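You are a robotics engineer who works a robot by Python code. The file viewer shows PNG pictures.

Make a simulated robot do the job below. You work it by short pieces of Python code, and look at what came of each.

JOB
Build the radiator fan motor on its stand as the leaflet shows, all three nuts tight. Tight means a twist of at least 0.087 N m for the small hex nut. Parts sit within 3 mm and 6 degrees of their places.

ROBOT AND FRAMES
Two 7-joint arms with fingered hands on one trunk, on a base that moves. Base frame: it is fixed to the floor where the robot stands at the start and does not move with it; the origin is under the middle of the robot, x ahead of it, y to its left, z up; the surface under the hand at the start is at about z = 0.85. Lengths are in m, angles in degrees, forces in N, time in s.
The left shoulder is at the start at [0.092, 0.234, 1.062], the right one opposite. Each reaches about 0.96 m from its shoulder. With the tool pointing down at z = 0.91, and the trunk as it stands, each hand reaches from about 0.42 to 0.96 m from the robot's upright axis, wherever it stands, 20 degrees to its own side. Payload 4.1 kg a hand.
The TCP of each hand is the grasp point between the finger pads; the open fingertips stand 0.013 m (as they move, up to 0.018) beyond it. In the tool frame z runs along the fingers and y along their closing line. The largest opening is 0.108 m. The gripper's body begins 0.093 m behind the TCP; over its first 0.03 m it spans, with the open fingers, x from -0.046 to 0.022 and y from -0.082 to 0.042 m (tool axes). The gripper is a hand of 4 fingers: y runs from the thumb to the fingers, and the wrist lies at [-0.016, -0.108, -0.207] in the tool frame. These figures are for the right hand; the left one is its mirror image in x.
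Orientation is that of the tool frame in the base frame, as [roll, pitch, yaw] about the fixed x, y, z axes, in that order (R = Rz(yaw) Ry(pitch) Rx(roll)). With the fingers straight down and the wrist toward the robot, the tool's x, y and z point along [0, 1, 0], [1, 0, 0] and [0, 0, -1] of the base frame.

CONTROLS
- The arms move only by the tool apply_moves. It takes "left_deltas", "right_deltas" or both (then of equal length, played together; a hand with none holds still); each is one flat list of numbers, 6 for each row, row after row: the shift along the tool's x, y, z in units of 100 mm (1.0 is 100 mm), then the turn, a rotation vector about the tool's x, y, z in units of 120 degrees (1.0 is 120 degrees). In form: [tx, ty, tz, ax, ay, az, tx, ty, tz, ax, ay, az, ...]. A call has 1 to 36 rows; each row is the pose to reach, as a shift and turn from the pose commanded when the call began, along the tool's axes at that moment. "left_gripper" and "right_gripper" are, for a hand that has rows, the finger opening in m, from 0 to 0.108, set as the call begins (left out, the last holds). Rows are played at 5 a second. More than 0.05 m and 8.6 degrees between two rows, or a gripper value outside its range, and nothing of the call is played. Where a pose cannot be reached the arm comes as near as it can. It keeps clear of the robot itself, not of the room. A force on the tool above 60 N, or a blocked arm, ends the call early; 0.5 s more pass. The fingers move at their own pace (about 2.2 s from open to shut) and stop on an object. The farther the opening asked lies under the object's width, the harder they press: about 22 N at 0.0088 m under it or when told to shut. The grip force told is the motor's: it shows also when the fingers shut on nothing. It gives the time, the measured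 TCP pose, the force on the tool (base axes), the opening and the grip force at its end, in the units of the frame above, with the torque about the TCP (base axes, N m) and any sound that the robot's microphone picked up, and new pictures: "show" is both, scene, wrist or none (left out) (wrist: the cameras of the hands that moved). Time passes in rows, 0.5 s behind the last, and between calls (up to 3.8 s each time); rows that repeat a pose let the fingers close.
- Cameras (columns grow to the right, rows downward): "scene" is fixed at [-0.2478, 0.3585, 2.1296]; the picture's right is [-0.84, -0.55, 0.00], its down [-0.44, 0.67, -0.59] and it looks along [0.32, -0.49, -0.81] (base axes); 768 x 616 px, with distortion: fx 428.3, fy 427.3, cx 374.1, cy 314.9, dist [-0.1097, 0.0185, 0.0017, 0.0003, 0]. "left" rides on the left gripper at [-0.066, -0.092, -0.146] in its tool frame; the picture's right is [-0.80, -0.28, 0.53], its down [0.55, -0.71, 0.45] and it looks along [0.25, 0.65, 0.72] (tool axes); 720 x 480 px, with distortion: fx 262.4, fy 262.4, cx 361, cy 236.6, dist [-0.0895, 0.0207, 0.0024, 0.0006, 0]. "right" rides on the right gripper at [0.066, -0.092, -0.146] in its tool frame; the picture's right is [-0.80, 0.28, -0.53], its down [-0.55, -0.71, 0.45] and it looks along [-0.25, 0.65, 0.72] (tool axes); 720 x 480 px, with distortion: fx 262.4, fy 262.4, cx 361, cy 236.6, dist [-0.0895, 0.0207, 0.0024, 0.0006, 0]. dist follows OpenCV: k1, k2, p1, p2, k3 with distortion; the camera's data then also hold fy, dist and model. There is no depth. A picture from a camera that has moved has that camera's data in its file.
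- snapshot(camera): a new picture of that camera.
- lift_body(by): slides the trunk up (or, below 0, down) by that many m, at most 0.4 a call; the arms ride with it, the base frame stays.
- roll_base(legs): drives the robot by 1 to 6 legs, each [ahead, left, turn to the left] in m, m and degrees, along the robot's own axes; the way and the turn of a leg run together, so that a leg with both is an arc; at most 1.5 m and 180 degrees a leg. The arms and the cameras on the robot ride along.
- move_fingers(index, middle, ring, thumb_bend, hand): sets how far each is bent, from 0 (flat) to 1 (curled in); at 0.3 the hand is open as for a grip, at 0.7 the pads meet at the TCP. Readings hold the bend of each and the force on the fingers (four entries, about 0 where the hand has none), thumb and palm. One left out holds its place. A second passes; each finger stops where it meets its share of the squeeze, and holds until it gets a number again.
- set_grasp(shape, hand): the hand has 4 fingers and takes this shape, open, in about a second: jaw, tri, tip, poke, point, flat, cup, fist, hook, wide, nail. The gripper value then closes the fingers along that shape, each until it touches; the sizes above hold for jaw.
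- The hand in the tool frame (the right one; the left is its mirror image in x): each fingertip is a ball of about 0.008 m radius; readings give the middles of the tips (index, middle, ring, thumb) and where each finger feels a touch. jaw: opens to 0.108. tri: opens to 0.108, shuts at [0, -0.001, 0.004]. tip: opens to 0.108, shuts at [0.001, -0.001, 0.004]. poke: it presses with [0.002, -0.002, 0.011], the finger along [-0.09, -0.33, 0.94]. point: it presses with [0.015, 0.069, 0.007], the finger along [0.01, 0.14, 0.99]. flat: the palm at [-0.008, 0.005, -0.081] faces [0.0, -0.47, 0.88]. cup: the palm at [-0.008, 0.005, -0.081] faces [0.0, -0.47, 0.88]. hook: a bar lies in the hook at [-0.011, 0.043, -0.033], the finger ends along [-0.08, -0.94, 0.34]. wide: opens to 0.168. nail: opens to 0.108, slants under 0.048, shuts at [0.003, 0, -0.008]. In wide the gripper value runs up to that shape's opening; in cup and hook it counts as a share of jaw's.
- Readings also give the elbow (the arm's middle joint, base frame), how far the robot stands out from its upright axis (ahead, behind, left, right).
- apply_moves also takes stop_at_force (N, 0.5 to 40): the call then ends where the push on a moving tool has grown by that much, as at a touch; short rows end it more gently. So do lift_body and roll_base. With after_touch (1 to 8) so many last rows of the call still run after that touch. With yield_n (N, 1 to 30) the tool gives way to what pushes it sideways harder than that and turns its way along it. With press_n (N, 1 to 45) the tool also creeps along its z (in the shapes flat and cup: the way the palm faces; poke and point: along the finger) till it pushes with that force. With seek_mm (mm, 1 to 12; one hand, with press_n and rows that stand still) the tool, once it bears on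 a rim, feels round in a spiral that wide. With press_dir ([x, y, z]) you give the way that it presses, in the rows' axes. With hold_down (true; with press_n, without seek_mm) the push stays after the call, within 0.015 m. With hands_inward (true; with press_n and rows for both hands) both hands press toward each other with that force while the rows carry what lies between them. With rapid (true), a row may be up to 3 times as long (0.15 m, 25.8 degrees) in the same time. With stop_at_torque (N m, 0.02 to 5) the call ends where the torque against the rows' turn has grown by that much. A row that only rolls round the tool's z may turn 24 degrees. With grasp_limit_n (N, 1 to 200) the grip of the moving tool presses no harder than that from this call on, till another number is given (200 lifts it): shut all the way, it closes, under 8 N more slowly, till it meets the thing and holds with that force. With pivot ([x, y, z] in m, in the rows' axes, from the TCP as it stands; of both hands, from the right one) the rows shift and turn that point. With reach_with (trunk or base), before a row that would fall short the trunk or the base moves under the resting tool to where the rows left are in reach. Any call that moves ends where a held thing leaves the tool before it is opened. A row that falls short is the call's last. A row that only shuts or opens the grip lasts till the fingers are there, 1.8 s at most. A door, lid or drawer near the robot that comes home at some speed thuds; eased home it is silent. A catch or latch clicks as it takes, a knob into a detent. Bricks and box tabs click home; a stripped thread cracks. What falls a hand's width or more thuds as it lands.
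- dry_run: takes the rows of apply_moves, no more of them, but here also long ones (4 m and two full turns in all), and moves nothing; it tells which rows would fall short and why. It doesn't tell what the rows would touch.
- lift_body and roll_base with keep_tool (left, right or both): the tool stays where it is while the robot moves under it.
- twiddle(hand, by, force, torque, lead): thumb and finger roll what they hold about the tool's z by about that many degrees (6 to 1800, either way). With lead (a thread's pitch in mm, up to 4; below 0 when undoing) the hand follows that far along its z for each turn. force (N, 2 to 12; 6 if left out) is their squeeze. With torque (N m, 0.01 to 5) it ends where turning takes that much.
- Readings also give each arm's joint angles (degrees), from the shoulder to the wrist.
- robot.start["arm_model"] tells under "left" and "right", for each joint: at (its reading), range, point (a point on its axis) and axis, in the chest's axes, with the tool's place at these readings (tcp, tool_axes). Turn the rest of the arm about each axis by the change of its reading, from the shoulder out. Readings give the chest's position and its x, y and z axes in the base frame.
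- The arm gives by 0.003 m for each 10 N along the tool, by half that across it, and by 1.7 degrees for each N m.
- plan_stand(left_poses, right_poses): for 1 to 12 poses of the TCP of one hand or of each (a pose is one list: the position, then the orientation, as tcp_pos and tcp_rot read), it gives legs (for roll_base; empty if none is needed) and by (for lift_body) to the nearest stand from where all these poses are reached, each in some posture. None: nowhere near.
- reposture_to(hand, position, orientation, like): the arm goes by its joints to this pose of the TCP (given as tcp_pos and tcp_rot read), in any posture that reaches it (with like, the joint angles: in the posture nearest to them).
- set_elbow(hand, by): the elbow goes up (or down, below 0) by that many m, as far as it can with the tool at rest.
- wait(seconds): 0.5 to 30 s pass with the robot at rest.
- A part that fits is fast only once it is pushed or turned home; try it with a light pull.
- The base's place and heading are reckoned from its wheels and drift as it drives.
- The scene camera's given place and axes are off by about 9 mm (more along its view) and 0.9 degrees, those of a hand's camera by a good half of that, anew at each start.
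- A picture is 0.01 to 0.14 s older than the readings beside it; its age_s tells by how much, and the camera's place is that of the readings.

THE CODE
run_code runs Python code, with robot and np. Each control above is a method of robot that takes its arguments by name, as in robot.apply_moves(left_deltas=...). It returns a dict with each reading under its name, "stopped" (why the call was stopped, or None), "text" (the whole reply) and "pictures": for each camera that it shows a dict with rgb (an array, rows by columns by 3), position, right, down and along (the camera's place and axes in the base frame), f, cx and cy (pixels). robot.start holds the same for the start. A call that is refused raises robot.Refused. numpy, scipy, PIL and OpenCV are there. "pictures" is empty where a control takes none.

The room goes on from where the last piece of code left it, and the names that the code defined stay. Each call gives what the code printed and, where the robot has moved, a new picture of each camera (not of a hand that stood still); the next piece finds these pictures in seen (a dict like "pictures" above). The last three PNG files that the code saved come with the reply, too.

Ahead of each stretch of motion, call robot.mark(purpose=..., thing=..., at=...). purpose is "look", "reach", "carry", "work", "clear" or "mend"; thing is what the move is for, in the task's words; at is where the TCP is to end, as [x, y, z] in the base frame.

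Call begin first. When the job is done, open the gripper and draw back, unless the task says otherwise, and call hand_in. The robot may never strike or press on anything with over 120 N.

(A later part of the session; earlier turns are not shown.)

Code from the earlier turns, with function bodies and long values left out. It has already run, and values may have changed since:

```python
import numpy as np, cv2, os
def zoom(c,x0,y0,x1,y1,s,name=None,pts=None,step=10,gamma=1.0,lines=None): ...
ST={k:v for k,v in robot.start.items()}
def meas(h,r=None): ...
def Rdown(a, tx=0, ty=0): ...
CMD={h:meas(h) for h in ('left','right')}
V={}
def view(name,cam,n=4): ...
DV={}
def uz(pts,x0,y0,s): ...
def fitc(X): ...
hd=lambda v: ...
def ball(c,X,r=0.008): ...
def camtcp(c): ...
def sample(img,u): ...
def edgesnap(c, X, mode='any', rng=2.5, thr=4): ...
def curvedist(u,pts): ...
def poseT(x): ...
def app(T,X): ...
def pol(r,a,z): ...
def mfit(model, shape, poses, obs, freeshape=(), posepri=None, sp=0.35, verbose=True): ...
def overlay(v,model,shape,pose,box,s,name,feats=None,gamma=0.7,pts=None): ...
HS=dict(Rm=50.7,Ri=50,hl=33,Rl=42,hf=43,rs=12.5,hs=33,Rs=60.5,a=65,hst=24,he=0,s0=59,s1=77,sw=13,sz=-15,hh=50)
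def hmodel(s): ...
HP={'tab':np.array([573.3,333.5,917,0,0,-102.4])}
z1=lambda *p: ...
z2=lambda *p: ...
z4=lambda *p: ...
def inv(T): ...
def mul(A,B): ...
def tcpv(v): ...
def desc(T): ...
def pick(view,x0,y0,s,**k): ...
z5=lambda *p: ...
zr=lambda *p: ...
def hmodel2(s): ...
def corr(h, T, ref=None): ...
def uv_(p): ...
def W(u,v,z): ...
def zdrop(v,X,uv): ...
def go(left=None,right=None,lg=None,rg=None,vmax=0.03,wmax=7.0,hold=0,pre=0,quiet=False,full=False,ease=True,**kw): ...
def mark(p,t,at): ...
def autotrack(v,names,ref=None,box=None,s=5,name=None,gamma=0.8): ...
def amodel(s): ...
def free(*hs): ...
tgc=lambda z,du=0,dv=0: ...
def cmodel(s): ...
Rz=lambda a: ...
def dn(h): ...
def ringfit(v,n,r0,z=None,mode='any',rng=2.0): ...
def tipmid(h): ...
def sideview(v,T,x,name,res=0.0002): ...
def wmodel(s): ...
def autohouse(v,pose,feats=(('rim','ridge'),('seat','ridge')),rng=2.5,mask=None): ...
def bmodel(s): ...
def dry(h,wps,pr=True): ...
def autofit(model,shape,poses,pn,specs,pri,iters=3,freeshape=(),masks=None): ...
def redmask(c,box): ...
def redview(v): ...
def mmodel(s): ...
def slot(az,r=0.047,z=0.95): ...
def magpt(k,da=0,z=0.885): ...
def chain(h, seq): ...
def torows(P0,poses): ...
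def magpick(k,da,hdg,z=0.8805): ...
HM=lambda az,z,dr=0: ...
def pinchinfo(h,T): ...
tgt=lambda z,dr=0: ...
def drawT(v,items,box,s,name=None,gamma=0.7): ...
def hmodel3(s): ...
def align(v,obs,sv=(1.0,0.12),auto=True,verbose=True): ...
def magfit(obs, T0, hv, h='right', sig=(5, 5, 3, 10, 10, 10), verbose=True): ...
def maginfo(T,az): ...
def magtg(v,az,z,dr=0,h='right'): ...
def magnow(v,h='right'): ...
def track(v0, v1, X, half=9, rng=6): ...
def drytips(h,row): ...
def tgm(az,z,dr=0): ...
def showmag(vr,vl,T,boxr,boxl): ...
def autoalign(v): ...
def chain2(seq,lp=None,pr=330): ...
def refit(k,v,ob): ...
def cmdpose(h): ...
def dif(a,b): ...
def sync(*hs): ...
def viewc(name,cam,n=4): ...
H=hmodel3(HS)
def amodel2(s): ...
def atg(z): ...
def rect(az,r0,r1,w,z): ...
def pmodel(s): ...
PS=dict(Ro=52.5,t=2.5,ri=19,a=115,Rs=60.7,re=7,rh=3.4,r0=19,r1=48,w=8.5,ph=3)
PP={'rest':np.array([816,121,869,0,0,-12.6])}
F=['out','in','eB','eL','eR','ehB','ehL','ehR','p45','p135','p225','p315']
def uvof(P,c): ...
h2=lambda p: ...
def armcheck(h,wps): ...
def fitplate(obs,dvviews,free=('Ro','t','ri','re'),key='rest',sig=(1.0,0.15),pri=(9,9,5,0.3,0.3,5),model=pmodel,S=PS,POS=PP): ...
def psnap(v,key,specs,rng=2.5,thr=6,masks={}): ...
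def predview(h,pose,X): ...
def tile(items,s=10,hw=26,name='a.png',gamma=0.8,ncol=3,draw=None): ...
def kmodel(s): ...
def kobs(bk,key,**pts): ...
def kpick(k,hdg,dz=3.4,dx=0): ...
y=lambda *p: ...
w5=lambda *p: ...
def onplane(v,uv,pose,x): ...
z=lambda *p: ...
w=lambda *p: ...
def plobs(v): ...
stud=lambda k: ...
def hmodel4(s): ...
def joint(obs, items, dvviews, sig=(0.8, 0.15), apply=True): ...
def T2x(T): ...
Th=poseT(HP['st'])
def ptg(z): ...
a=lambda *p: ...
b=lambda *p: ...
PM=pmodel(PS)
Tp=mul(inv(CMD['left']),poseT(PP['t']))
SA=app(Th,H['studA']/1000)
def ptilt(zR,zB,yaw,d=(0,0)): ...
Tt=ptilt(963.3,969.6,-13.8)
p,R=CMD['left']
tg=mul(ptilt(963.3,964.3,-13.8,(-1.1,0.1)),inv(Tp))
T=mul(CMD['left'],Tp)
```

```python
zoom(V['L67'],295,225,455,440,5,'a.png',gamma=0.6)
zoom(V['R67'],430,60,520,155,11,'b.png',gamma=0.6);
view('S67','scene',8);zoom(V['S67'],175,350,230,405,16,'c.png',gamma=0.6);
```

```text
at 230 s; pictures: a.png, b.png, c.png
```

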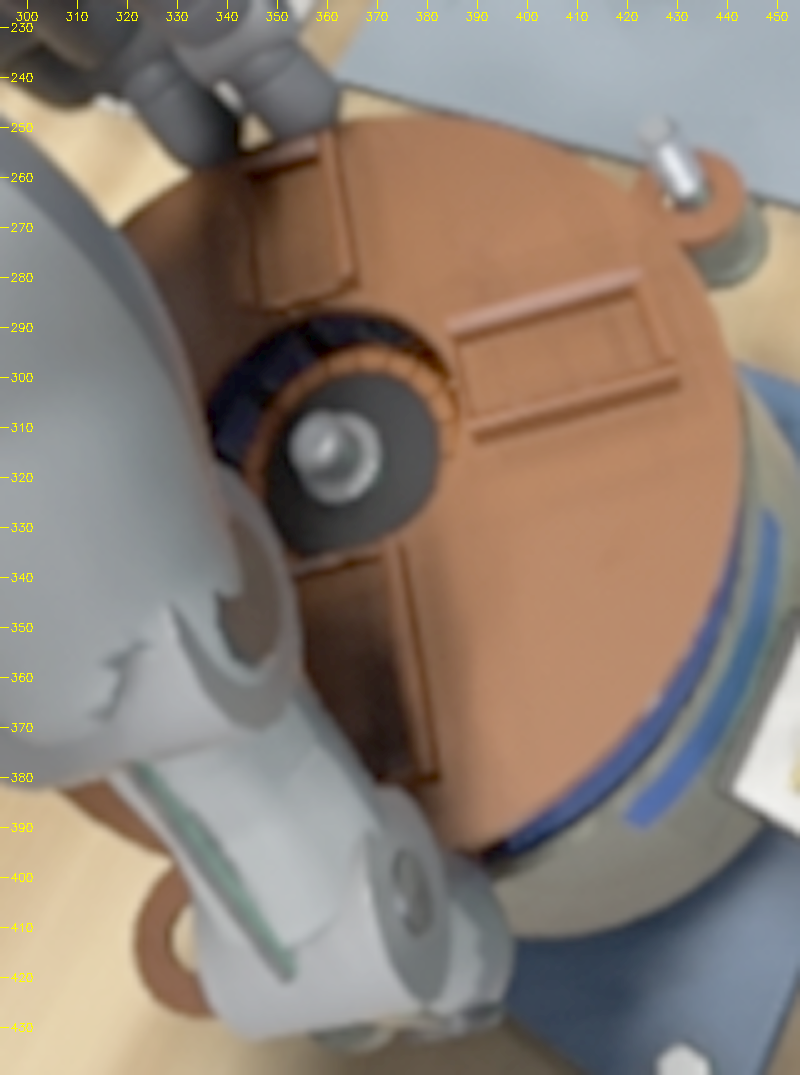

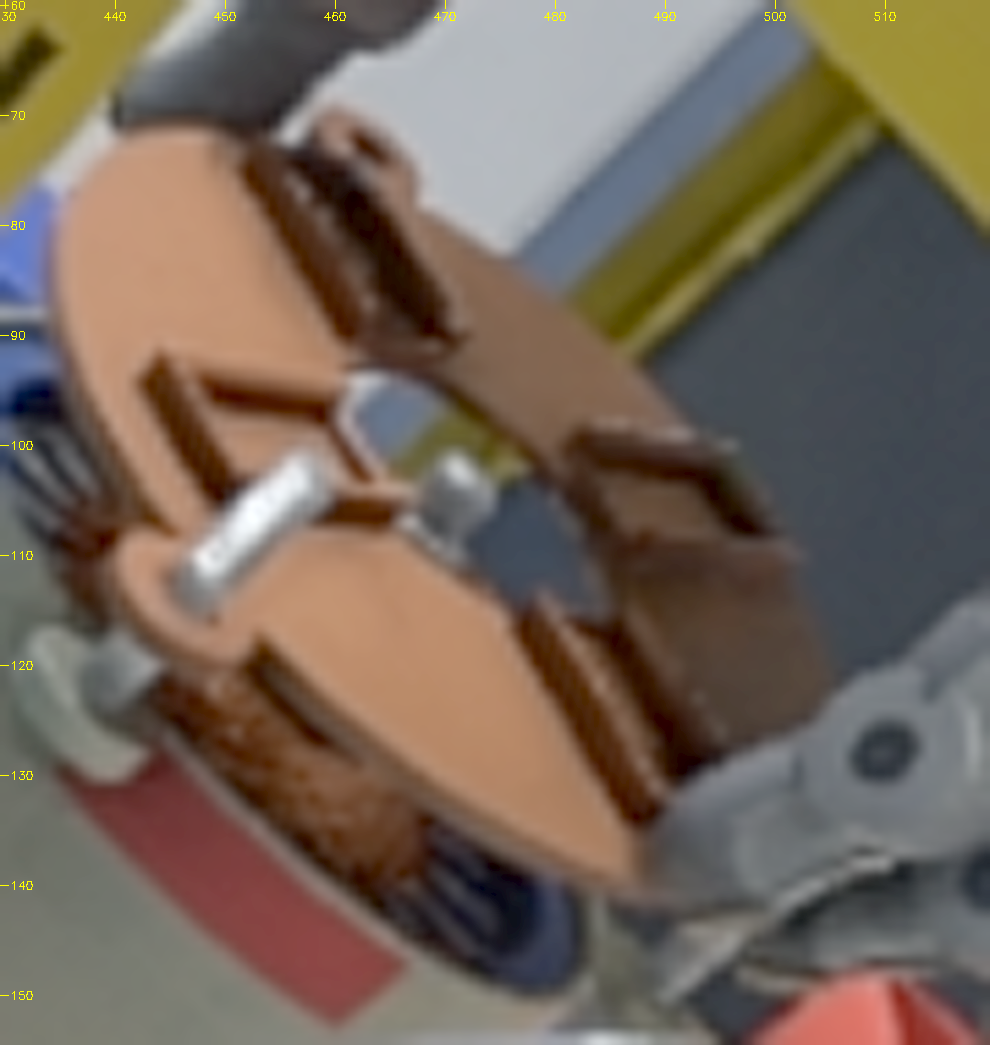

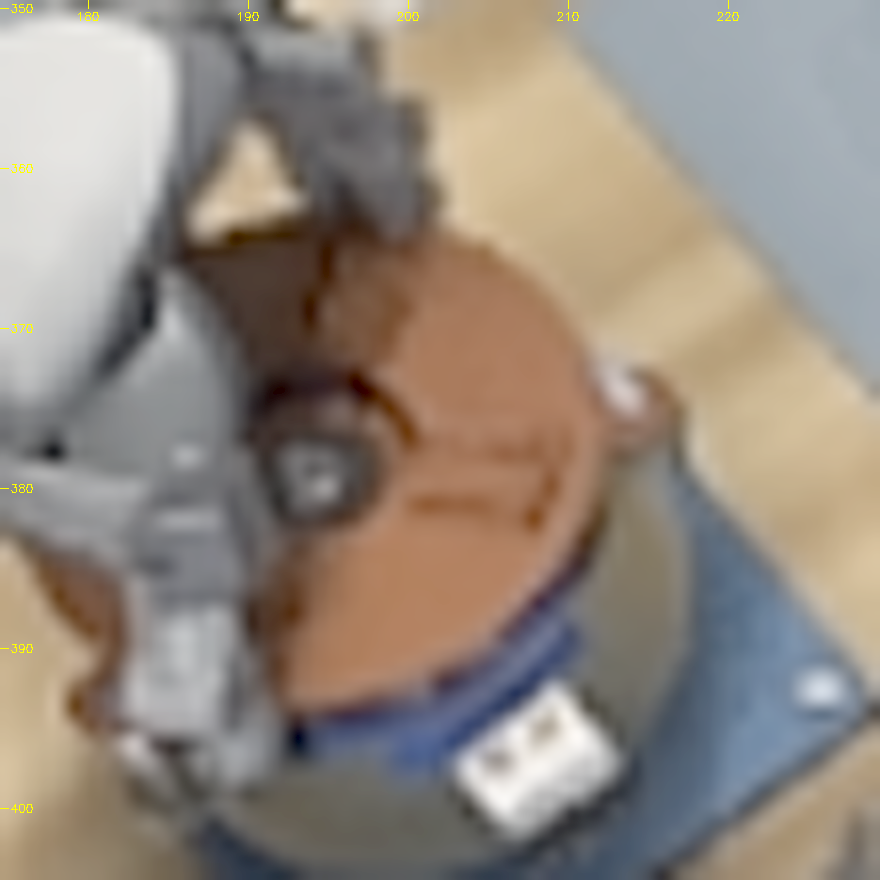

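```python
a=lambda *p:uz(p,295,225,5);b=lambda *p:uz(p,430,60,11)
op=[('L67','t','out',a((130,215),(180,182),(350,124),(420,116),(500,128),(570,158),(620,192),(65,795),(120,838),(160,856))),('L67','t','outb',a((720,320),(745,430),(735,540),(690,650),(610,755),(520,830),(470,852))),
('L67','t','in',a((207,425),(240,365),(295,320),(350,310),(405,325),(445,365))),('L67','t','eR',a((710,148),(738,170),(743,205))),('L67','t','eL',a((135,945),(148,890),(170,865),(150,990),(190,1016))),('L67','t','ehL',a((172,940),(182,910),(182,968))),
('R67','t','out',b((170,124),(440,218),(520,265),(600,330),(680,410),(790,560),(830,660))),('R67','t','outb',b((48,250),(65,360),(115,490),(340,735),(440,805),(540,862),(620,888))),('R67','t','eL',b((312,130),(335,106),(385,128),(415,175))),('R67','t','hL',b((368,147))[0]),('R67','t','hR',b((197,590))[0]),
('R67','t','in',b((350,370),(420,378),(490,425),(555,490),(600,570),(345,420),(400,530),(470,585)))]
oh=[('L67','st','studA',a((657,132))[0]),('L67','st','axA',a((688,195),(675,165))),('L67','st','shaft',a((313,438))[0]),('L67','st','com',a((247,480),(275,405),(330,357),(390,352),(440,385))),('L67','st','erA',a((762,215),(766,250),(745,280),(715,287))),
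('R67','st','studA',b((312,475))[0]),('R67','st','axA',b((205,572),(260,520),(115,680))),('R67','st','shaft',b((470,478))[0]),('R67','st','axC',b((690,975),(740,935)))]
PP['t']=np.array([556.3,148,960,8,-10,-13.5])
out=joint(op+oh,{'t':(pmodel,PS,PP,(3,3,5,10,10,3)),'st':(hmodel4,HS,HP,(0.3,0.3,0.2,0.1,0.1,0.4))},['L67','R67'],sig=(0.6,0.1));PP['t']=out['t'];T=poseT(PP['t']);Th2=poseT(out['st'])
for k,s_ in (('hR','studA'),('hL','studB'),('hB','studC')):
    for dz in (0,-2.6):
        print(k,np.round((app(T,(PM[k]+[0,0,dz])/1000)-app(Th2,H[s_]/1000))*1000,2),end=' ')
    print()
for t in ST['left_touch']:
    if t: y_=app(inv(T),app(tcpv('L67'),t))*1000;print('touch r %.1f az %.0f z %.1f'%(np.hypot(*y_[:2]),hd(y_),y_[2]))
drawT('L67',[(pmodel,PS,T,F[:8]),(hmodel4,HS,Th2,['axA','axB','com'])],(295,225,455,440),5,'a.png',gamma=0.45);
drawT('R67',[(pmodel,PS,T,F[:8]),(hmodel4,HS,Th2,['studA','studB','studC','axC'])],(430,60,520,155),11,'b.png',gamma=0.5);
```

```text
L67 t out n 10 mean -0.15 rms 0.42
   L67 t outb n 7 mean 0.18 rms 0.41
   L67 t in n 6 mean -0.98 rms 1.21
   L67 t eR n 3 mean 0.22 rms 0.77
   L67 t eL n 5 mean -0.02 rms 0.40
   L67 t ehL n 3 mean 0.35 rms 0.52
   R67 t out n 7 mean 0.43 rms 0.54
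   R67 t outb n 7 mean -0.07 rms 0.40
   R67 t eL n 4 mean 0.02 rms 0.29
   R67 t hL [-0.3  0.1]
   R67 t hR [-0.2  0.4]
   R67 t in n 8 mean -0.65 rms 0.80
   L67 st studA [0.1 1.2]
   L67 st axA [ 0.2 -0.4]
   L67 st shaft [ 0.6 -0.3]
   L67 st com n 5 mean -0.01 rms 0.26
   L67 st erA n 4 mean 0.10 rms 0.36
   R67 st studA [ 0.9 -1.1]
   R67 st axA n 3 mean 0.07 rms 0.50
   R67 st shaft [0.7 0.6]
   R67 st axC [-0.5 -0.5]
t [556.15 147.24 962.07   7.99  -8.2  -14.2 ] +- [0.29 0.29 0.28 0.16 0.19 0.16]
st [556.69 148.4  936.86   0.05  -0.05 165.88] +- [0.26 0.26 0.19 0.1  0.1  0.18]
L67 [-0.48 -0.17 -0.49 -0.23 -0.07  0.48]
R67 [-0.85  1.11 -0.82 -0.1   0.19  0.14]
hR [  0.26  -0.25 -16.18] hR [  0.63   0.11 -18.72] 
hL [-0.92 -1.58  2.33] hL [-0.55 -1.22 -0.22] 
hB [-0.97 -1.67  1.99] hB [-0.61 -1.31 -0.56] 
touch r 53.7 az -49 z 0.8
touch r 53.7 az -30 z -0.9
touch r 54.0 az 137 z -1.2
at 230 s; pictures: a.png, b.png
```

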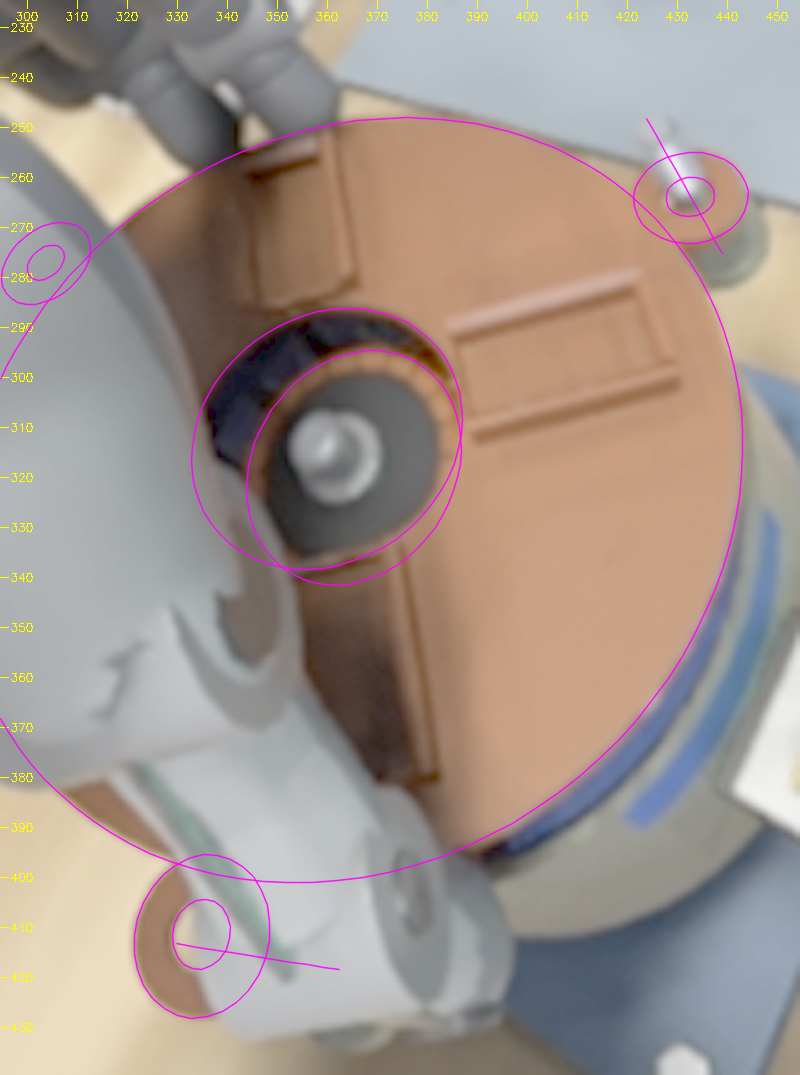

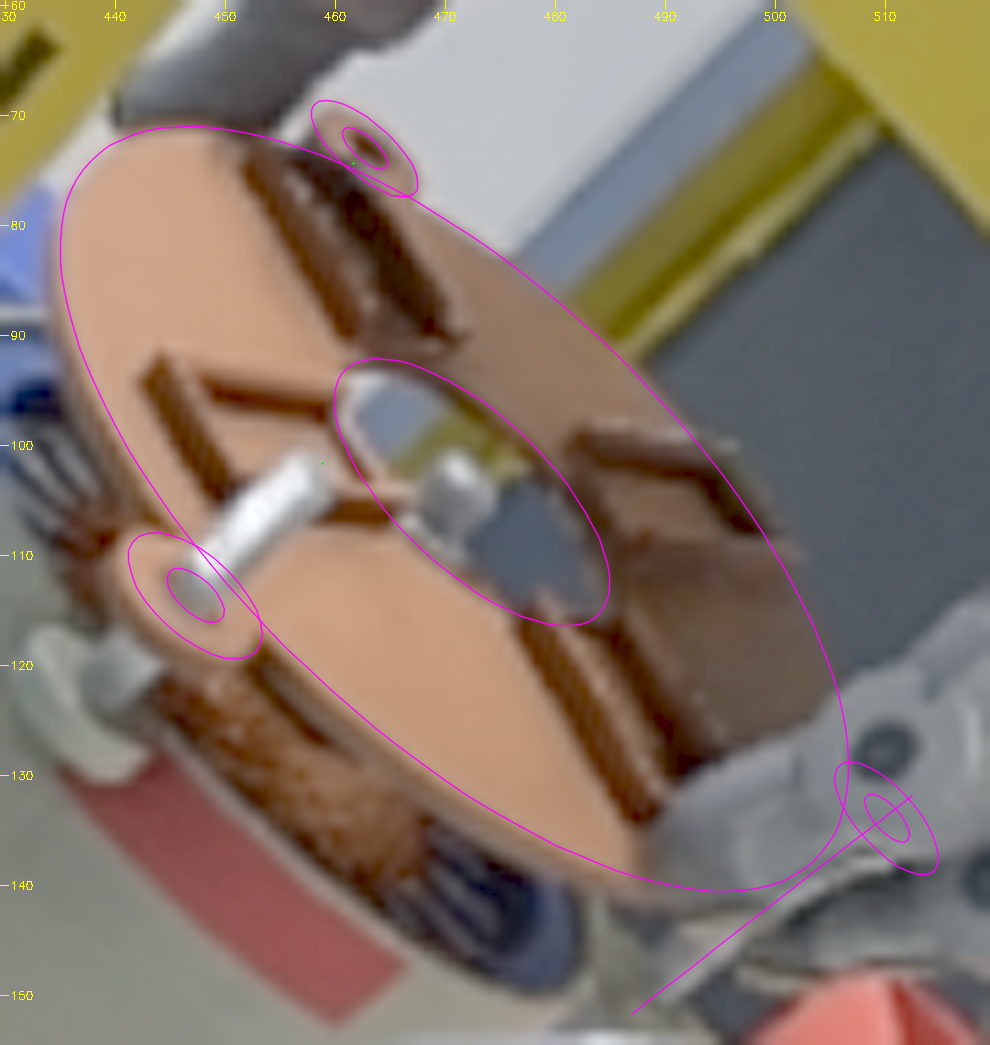

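```python
park=(np.array([0.578,0.275,1.005]),Rdown(-55))
S3=[app(Th,H[k]/1000) for k in ('studA','studB','studC')]
print(predview('left',park,S3))
p,R=CMD['left']
wps=[(p+[-0.001,0.001,0.025],R),(p+[0.003,0.03,0.048],Rdown(-54,-2,-2)),park]
print(dif((p,R),(p,Rdown(-53,-5,-6))))
dry('left',wps)
mark('mend','brush plate',park[0])
r=go(left=wps,lg=0.142,pre=5,vmax=0.02,wmax=3,full=True)
viewc('L68','left');viewc('R68','right');DV['R68']=DV['R67']
T=poseT(PP['t'])
drawT('L68',[(pmodel,PS,T,F[:8]),(hmodel4,HS,Th,['axA','axB','axC'])],(350,160,510,320),6,'a.png',gamma=0.6);
drawT('R68',[(pmodel,PS,T,F[:8]),(hmodel4,HS,Th,['studA','studB','studC'])],(430,60,520,155),11,'b.png',gamma=0.5);
```

```text
[[470. 131.]
 [434. 231.]
 [378. 175.]]
(array([0., 0., 0.]), array([-0.24, -0.18,  0.82]))
every row is in reach
t 235.9 stopped: None
  > left joints allow a turn about the tool's z of: [330.0, -20.0]
left [0.577, 0.2741, 1.0063] [179.9, 0.1, 34.7] F [0.5, -0.1, 0.7] T [-0.04, 0.04, -0.01] open 0.1437 grip 0.0
   tips [[-0.009, 0.0777, -0.0073], [0.0091, 0.078, -0.0068], [0.0269, 0.08, -0.0105], [0.0095, -0.0796, -0.0069]] ff [0.0, 0.0, 0.1, 0.1, 0.1, 0.0] bend [0.22, 0.22, 0.19, 0.0] 
   q [112.3, 84.1, -126.5, 104.2, -39.4, 33.5, 131.8] elbow [0.2581, 0.544, 1.3205]
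   meas-cmd mm [-1.  -0.9  1.3] deg [-0.14  0.02 -0.3 ] meanF None touch None
at 236 s; pictures: scene, left, a.png, b.png
```

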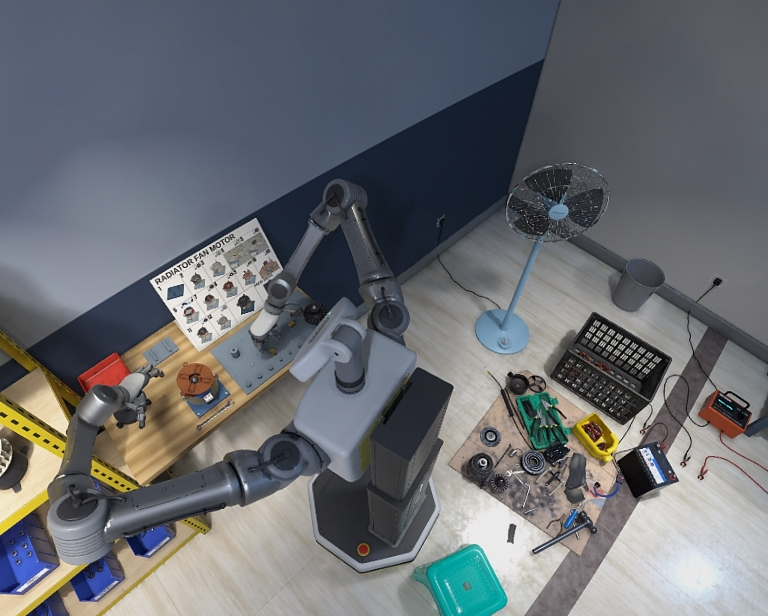

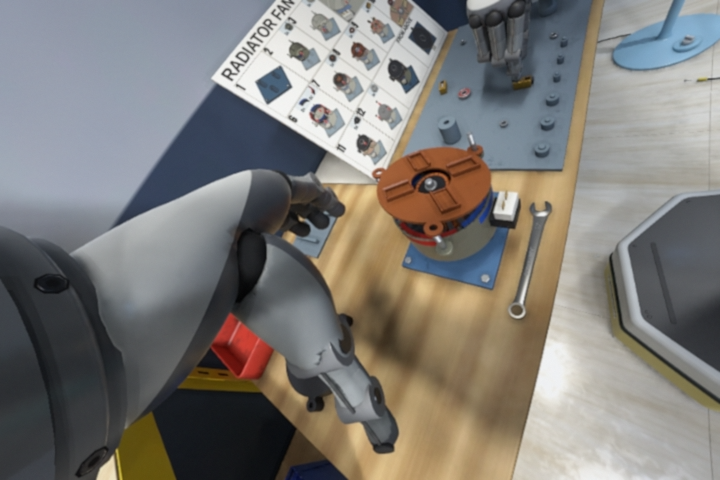

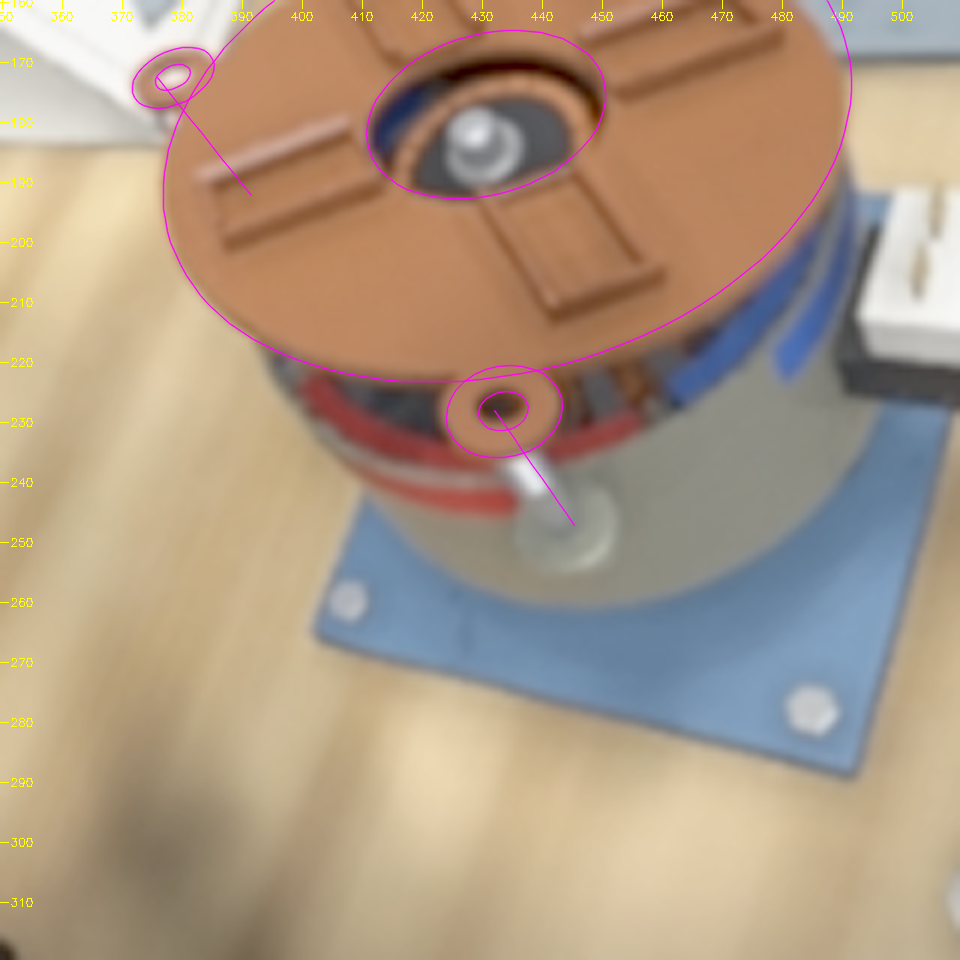

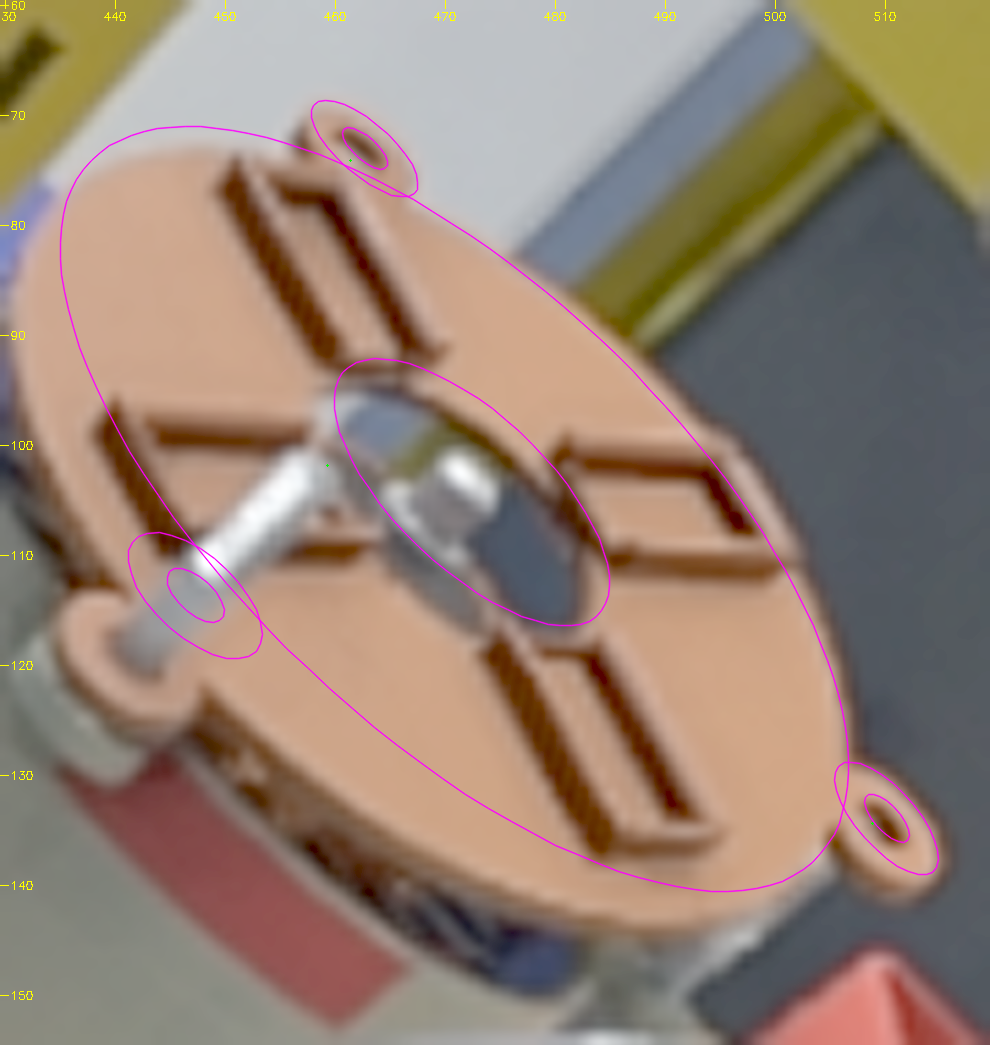

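```python
zoom(V['L68'],365,120,525,280,7,'a.png',gamma=0.7)
zoom(V['R68'],420,60,525,160,10,'b.png',gamma=0.7);
```

```text
at 236 s; pictures: a.png, b.png
```

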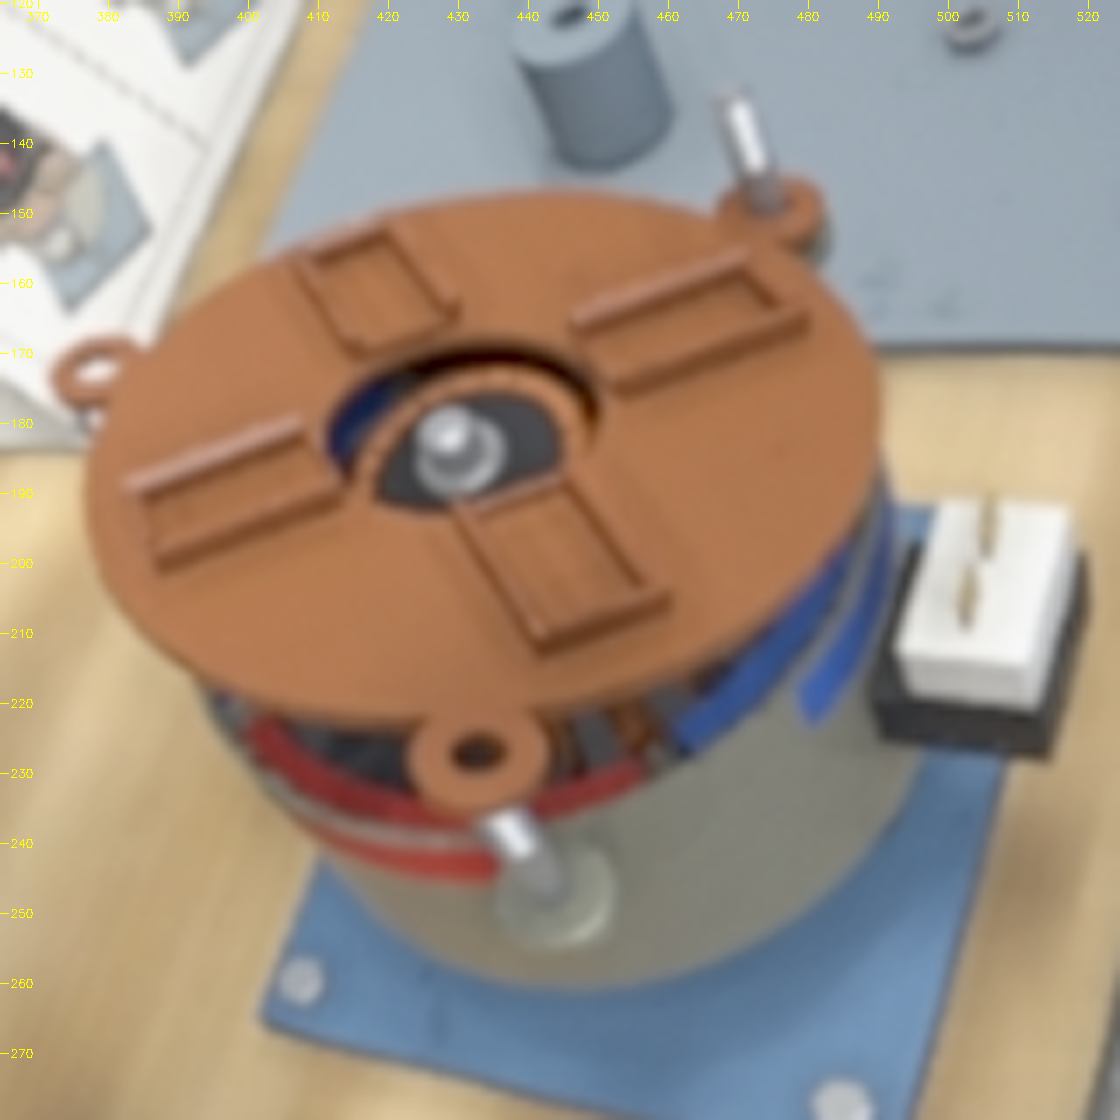

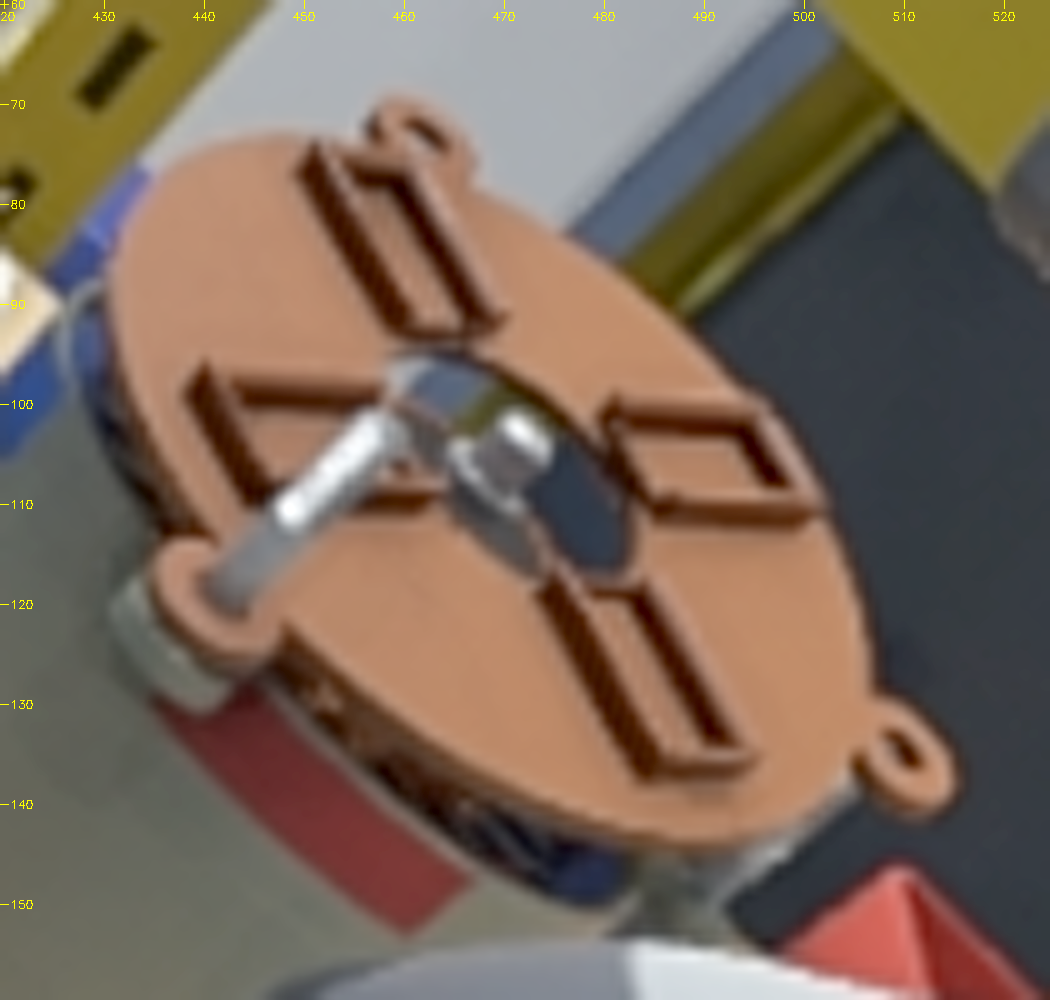

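```python
a=lambda *p:uz(p,365,120,7);b=lambda *p:uz(p,420,60,10)
op=[('L68','t','out',a((170,330),(250,265),(440,198),(560,189),(660,203),(850,300),(878,380),(88,460),(100,410))),('L68','t','outb',a((120,600),(200,675),(310,718),(390,726),(580,710),(680,675),(780,605),(850,520))),
('L68','t','hL',a((479,749))[0]),('L68','t','hB',a((98,370))[0]),('L68','t','hR',a((768,207))[0]),('L68','t','eR',a((800,176),(822,195),(718,215))),('L68','t','eB',a((52,378),(70,348),(115,336))),
('R68','t','hL',b((425,130))[0]),('R68','t','hB',b((902,747))[0]),('R68','t','hR',b((228,590))[0]),('R68','t','out',b((150,183),(220,142),(290,130),(520,205),(620,265),(700,330),(830,510),(862,600),(873,670))),('R68','t','outb',b((104,310),(120,400),(160,485),(380,720),(480,790),(590,838),(700,852),(770,838)))]
oh=[('L68','st','studA',a((733,103))[0]),('L68','st','axA',a((762,190),(748,145))),('L68','st','axB',a((548,885),(510,825))),('L68','st','erB',a((500,910),(520,940),(560,948),(600,930),(616,890))),('L68','st','shaft',a((445,425))[0]),('L68','st','com',a((355,480),(380,420),(440,375),(510,362),(570,385))),
('R68','st','studA',b((382,432))[0]),('R68','st','axA',b((235,580),(300,510))),('R68','st','axC',b((715,893),(780,845),(845,795))),('R68','st','shaft',b((525,432))[0])]
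PP['t']=np.array([556.3,147,959,11,-11,-14])
out=joint(op+oh,{'t':(pmodel,PS,PP,(3,3,5,10,10,3)),'st':(hmodel4,HS,HP,(0.3,0.3,0.2,0.1,0.1,0.4))},['L68','R68'],sig=(0.7,0.12));PP['t']=out['t'];T=poseT(PP['t']);Th2=poseT(out['st'])
def offs(T,Th2):
  for k,s_ in (('hR','studA'),('hL','studB'),('hB','studC')):
    for dz in (0,-2.6): print(k,np.round((app(T,(PM[k]+[0,0,dz])/1000)-app(Th2,H[s_]/1000))*1000,2),end=' ')
    print()
offs(T,Th2);print('ear R top',app(T,PM['hR']/1000))
```

```text
L68 t out n 9 mean 0.03 rms 0.42
   L68 t outb n 8 mean -0.19 rms 0.49
   L68 t hL [0.2 0. ]
   L68 t hB [-0.2 -0.5]
   L68 t hR [ 0.1 -0.4]
   L68 t eR n 3 mean -0.34 rms 0.44
   L68 t eB n 3 mean -0.28 rms 0.33
   R68 t hL [0.7 0.1]
   R68 t hB [0.4 0.1]
   R68 t hR [-0.3  0.6]
   R68 t out n 9 mean 0.08 rms 0.37
   R68 t outb n 8 mean 0.05 rms 0.23
   L68 st studA [-0.1 -1.9]
   L68 st axA [0.4 0.3]
   L68 st axB [ 0.3 -0.3]
   L68 st erB n 5 mean 0.59 rms 0.93
   L68 st shaft [ 0.4 -0. ]
   L68 st com n 5 mean 1.27 rms 1.30
   R68 st studA [ 0.8 -0.5]
   R68 st axA [0.2 0.5]
   R68 st axC n 3 mean -0.83 rms 0.84
   R68 st shaft [0.4 0.9]
t [555.77 145.81 960.11  11.68 -11.61 -14.35] +- [0.3  0.34 0.3  0.17 0.16 0.18]
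st [556.54 148.38 936.89  -0.02  -0.08 166.65] +- [0.27 0.27 0.19 0.1  0.1  0.15]
L68 [-0.73 -0.82  0.85 -0.03  0.03 -0.19]
R68 [-0.02  1.82 -0.39 -0.08  0.31  0.2 ]
hR [  0.18  -0.16 -23.36] hR [  0.7    0.36 -25.85] 
hL [-0.7  -3.37  3.52] hL [-0.18 -2.84  1.03] 
hB [-1.86 -4.51  2.37] hB [-1.34 -3.99 -0.12] 
ear R top [0.519  0.1006 0.943 ]
at 236 s; pictures: none, as the robot has not moved
```

```python
ER=np.array([0.5190,0.1006,0.9415]);er=np.array([np.cos(np.radians(-128.5)),np.sin(np.radians(-128.5)),0])
Rk=Rdown(141.5,-2.5);PINE=np.array([0.0005,-0.001,0.0036]);pk=ER+0.0006*er-Rk@PINE
p,R=CMD['right'];hv=pk+[0,0,0.018]
wps=[(p+[0.004,0.02,0.06],Rdown(90)),(pk+[-0.008,-0.04,0.05],Rdown(132,-2)),(pk+[0,0,0.04],Rk),(hv,Rk)]
dry('right',wps+[(pk,Rk)])
mark('mend','brush plate',hv)
r=go(right=wps,rg=0.027,grasp_limit_n=6,vmax=0.028,wmax=7.5,full=True)
viewc('R69','right');viewc('L69','left');DV['L69']=DV['L68']
drawT('R69',[(pmodel,PS,T,F[:8]),(hmodel4,HS,Th2,['axA','erA','rim'])],(300,230,420,350),8,'b.png',gamma=0.6);
zoom(V['L69'],365,70,545,250,5,'a.png',gamma=0.7);
```

```text
every row is in reach
t 239.0 stopped: None
  > right joints allow a turn about the tool's z of: [120.0, -280.0]
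right [0.517, 0.102, 0.9631] [177.6, -0.5, -128.1] F [-0.2, -0.6, -1.2] T [-0.02, -0.01, 0.0] open 0.027 grip 0.1
   tips [[-0.0002, 0.0219, 0.0049], [-0.0094, -0.0039, -0.0512], [-0.0272, -0.0081, -0.0582], [-0.0004, -0.0217, 0.003]] ff [0.0, 0.0, 0.0, 0.0, 0.0, 0.0] bend [0.59, 0.93, 0.95, 0.59] 
   q [101.9, 27.5, -104.9, 75.5, -23.6, 66.8, 80.2] elbow [0.4637, -0.2501, 1.2525]
   meas-cmd mm [-1.3  1.  -0. ] deg [-0.45  0.23  0.4 ] meanF None touch None
at 239 s; pictures: scene, right, b.png, a.png
```

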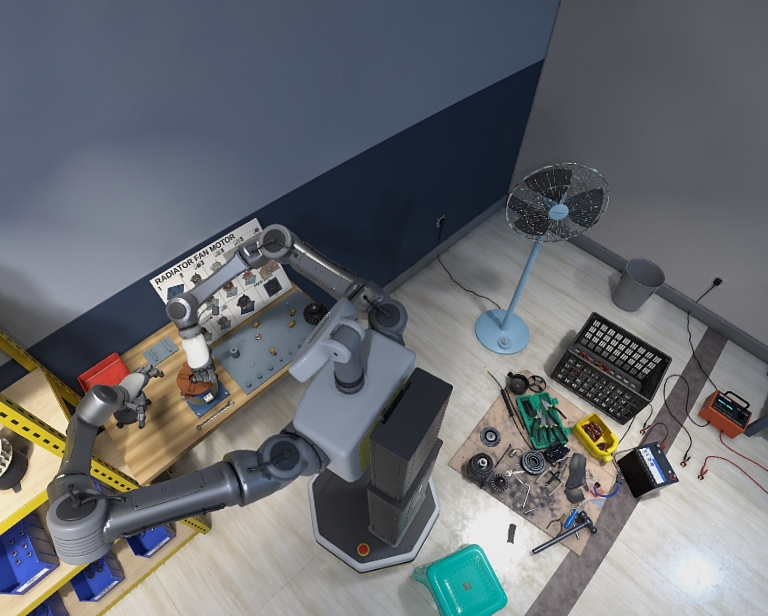

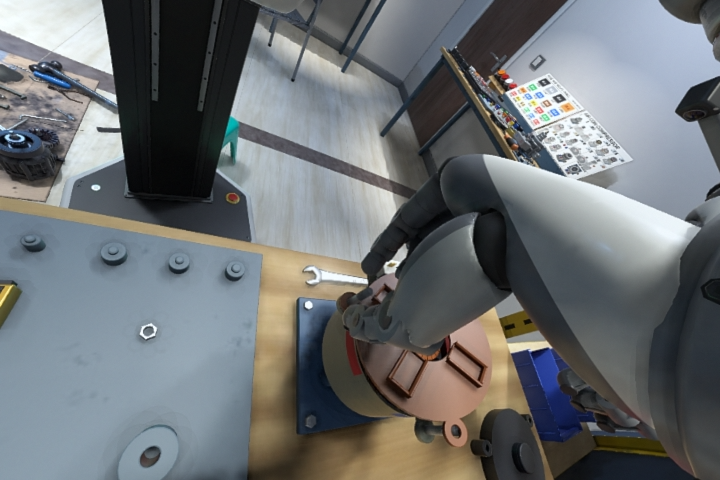

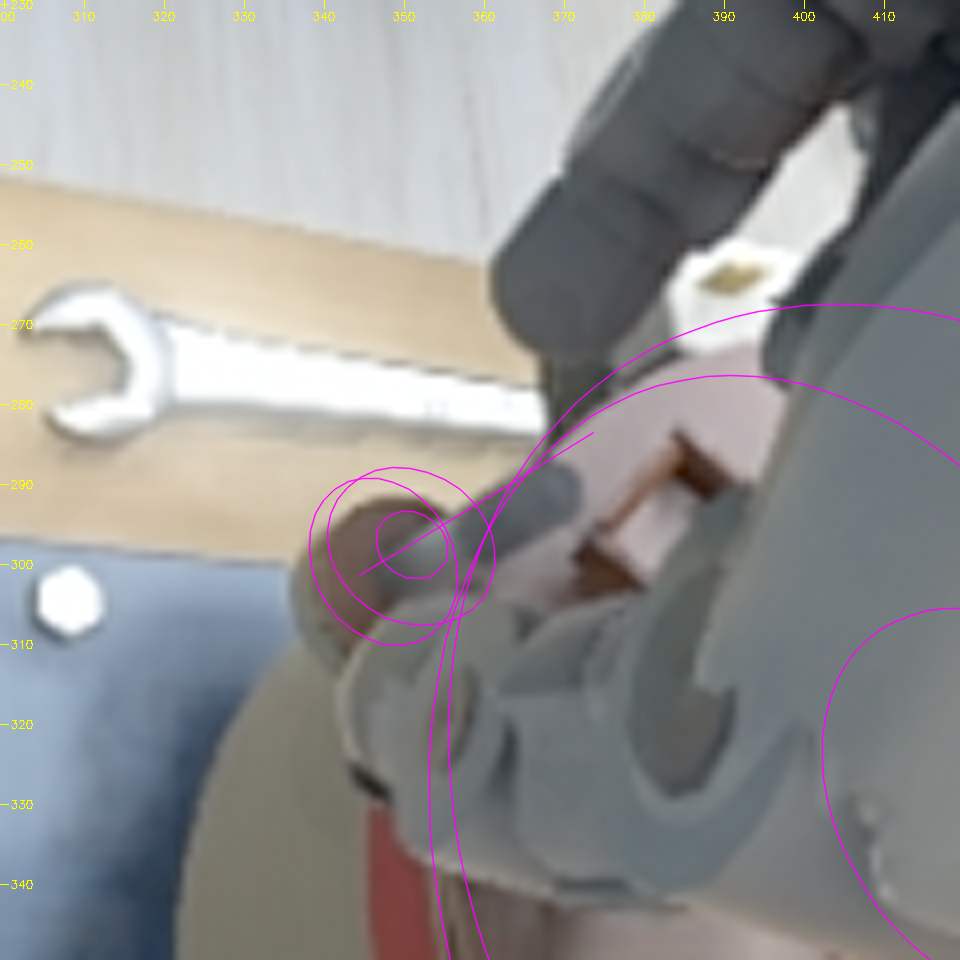

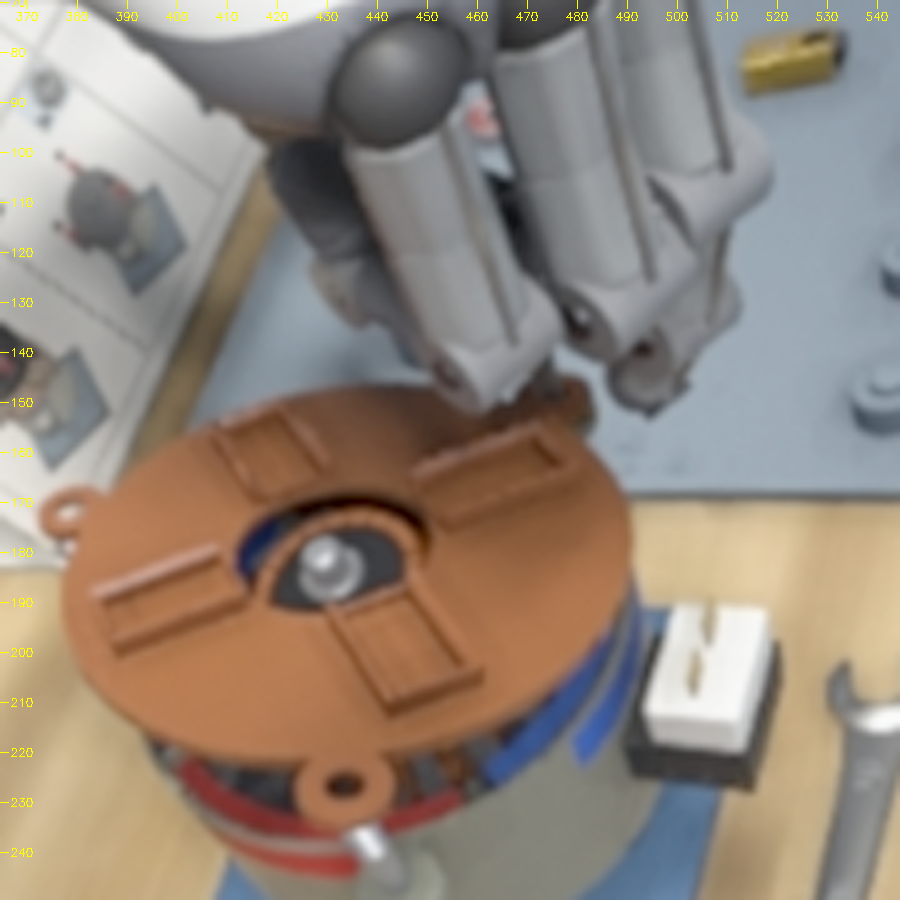

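```python
old=CMD['right'];sync('right');print('sync',dif(CMD['right'],old),'vs meas',dif(CMD['right'],meas('right')));V['R69']['tcp']=CMD['right']
drawT('R69',[(pmodel,PS,T,F[:8]),(hmodel4,HS,Th2,['axA','erA','axC','erC'])],(310,260,510,460),5,'b.png',gamma=0.6);
zoom(V['R69'],405,400,485,460,12,'a.png',gamma=0.7);
```

```text
sync (array([-1.34,  0.45, -0.64]), array([-0.28,  0.07,  0.29])) vs meas (array([-0.06, -0.5 , -0.6 ]), array([ 0.18, -0.16, -0.11]))
at 239 s; pictures: scene, b.png, a.png
```

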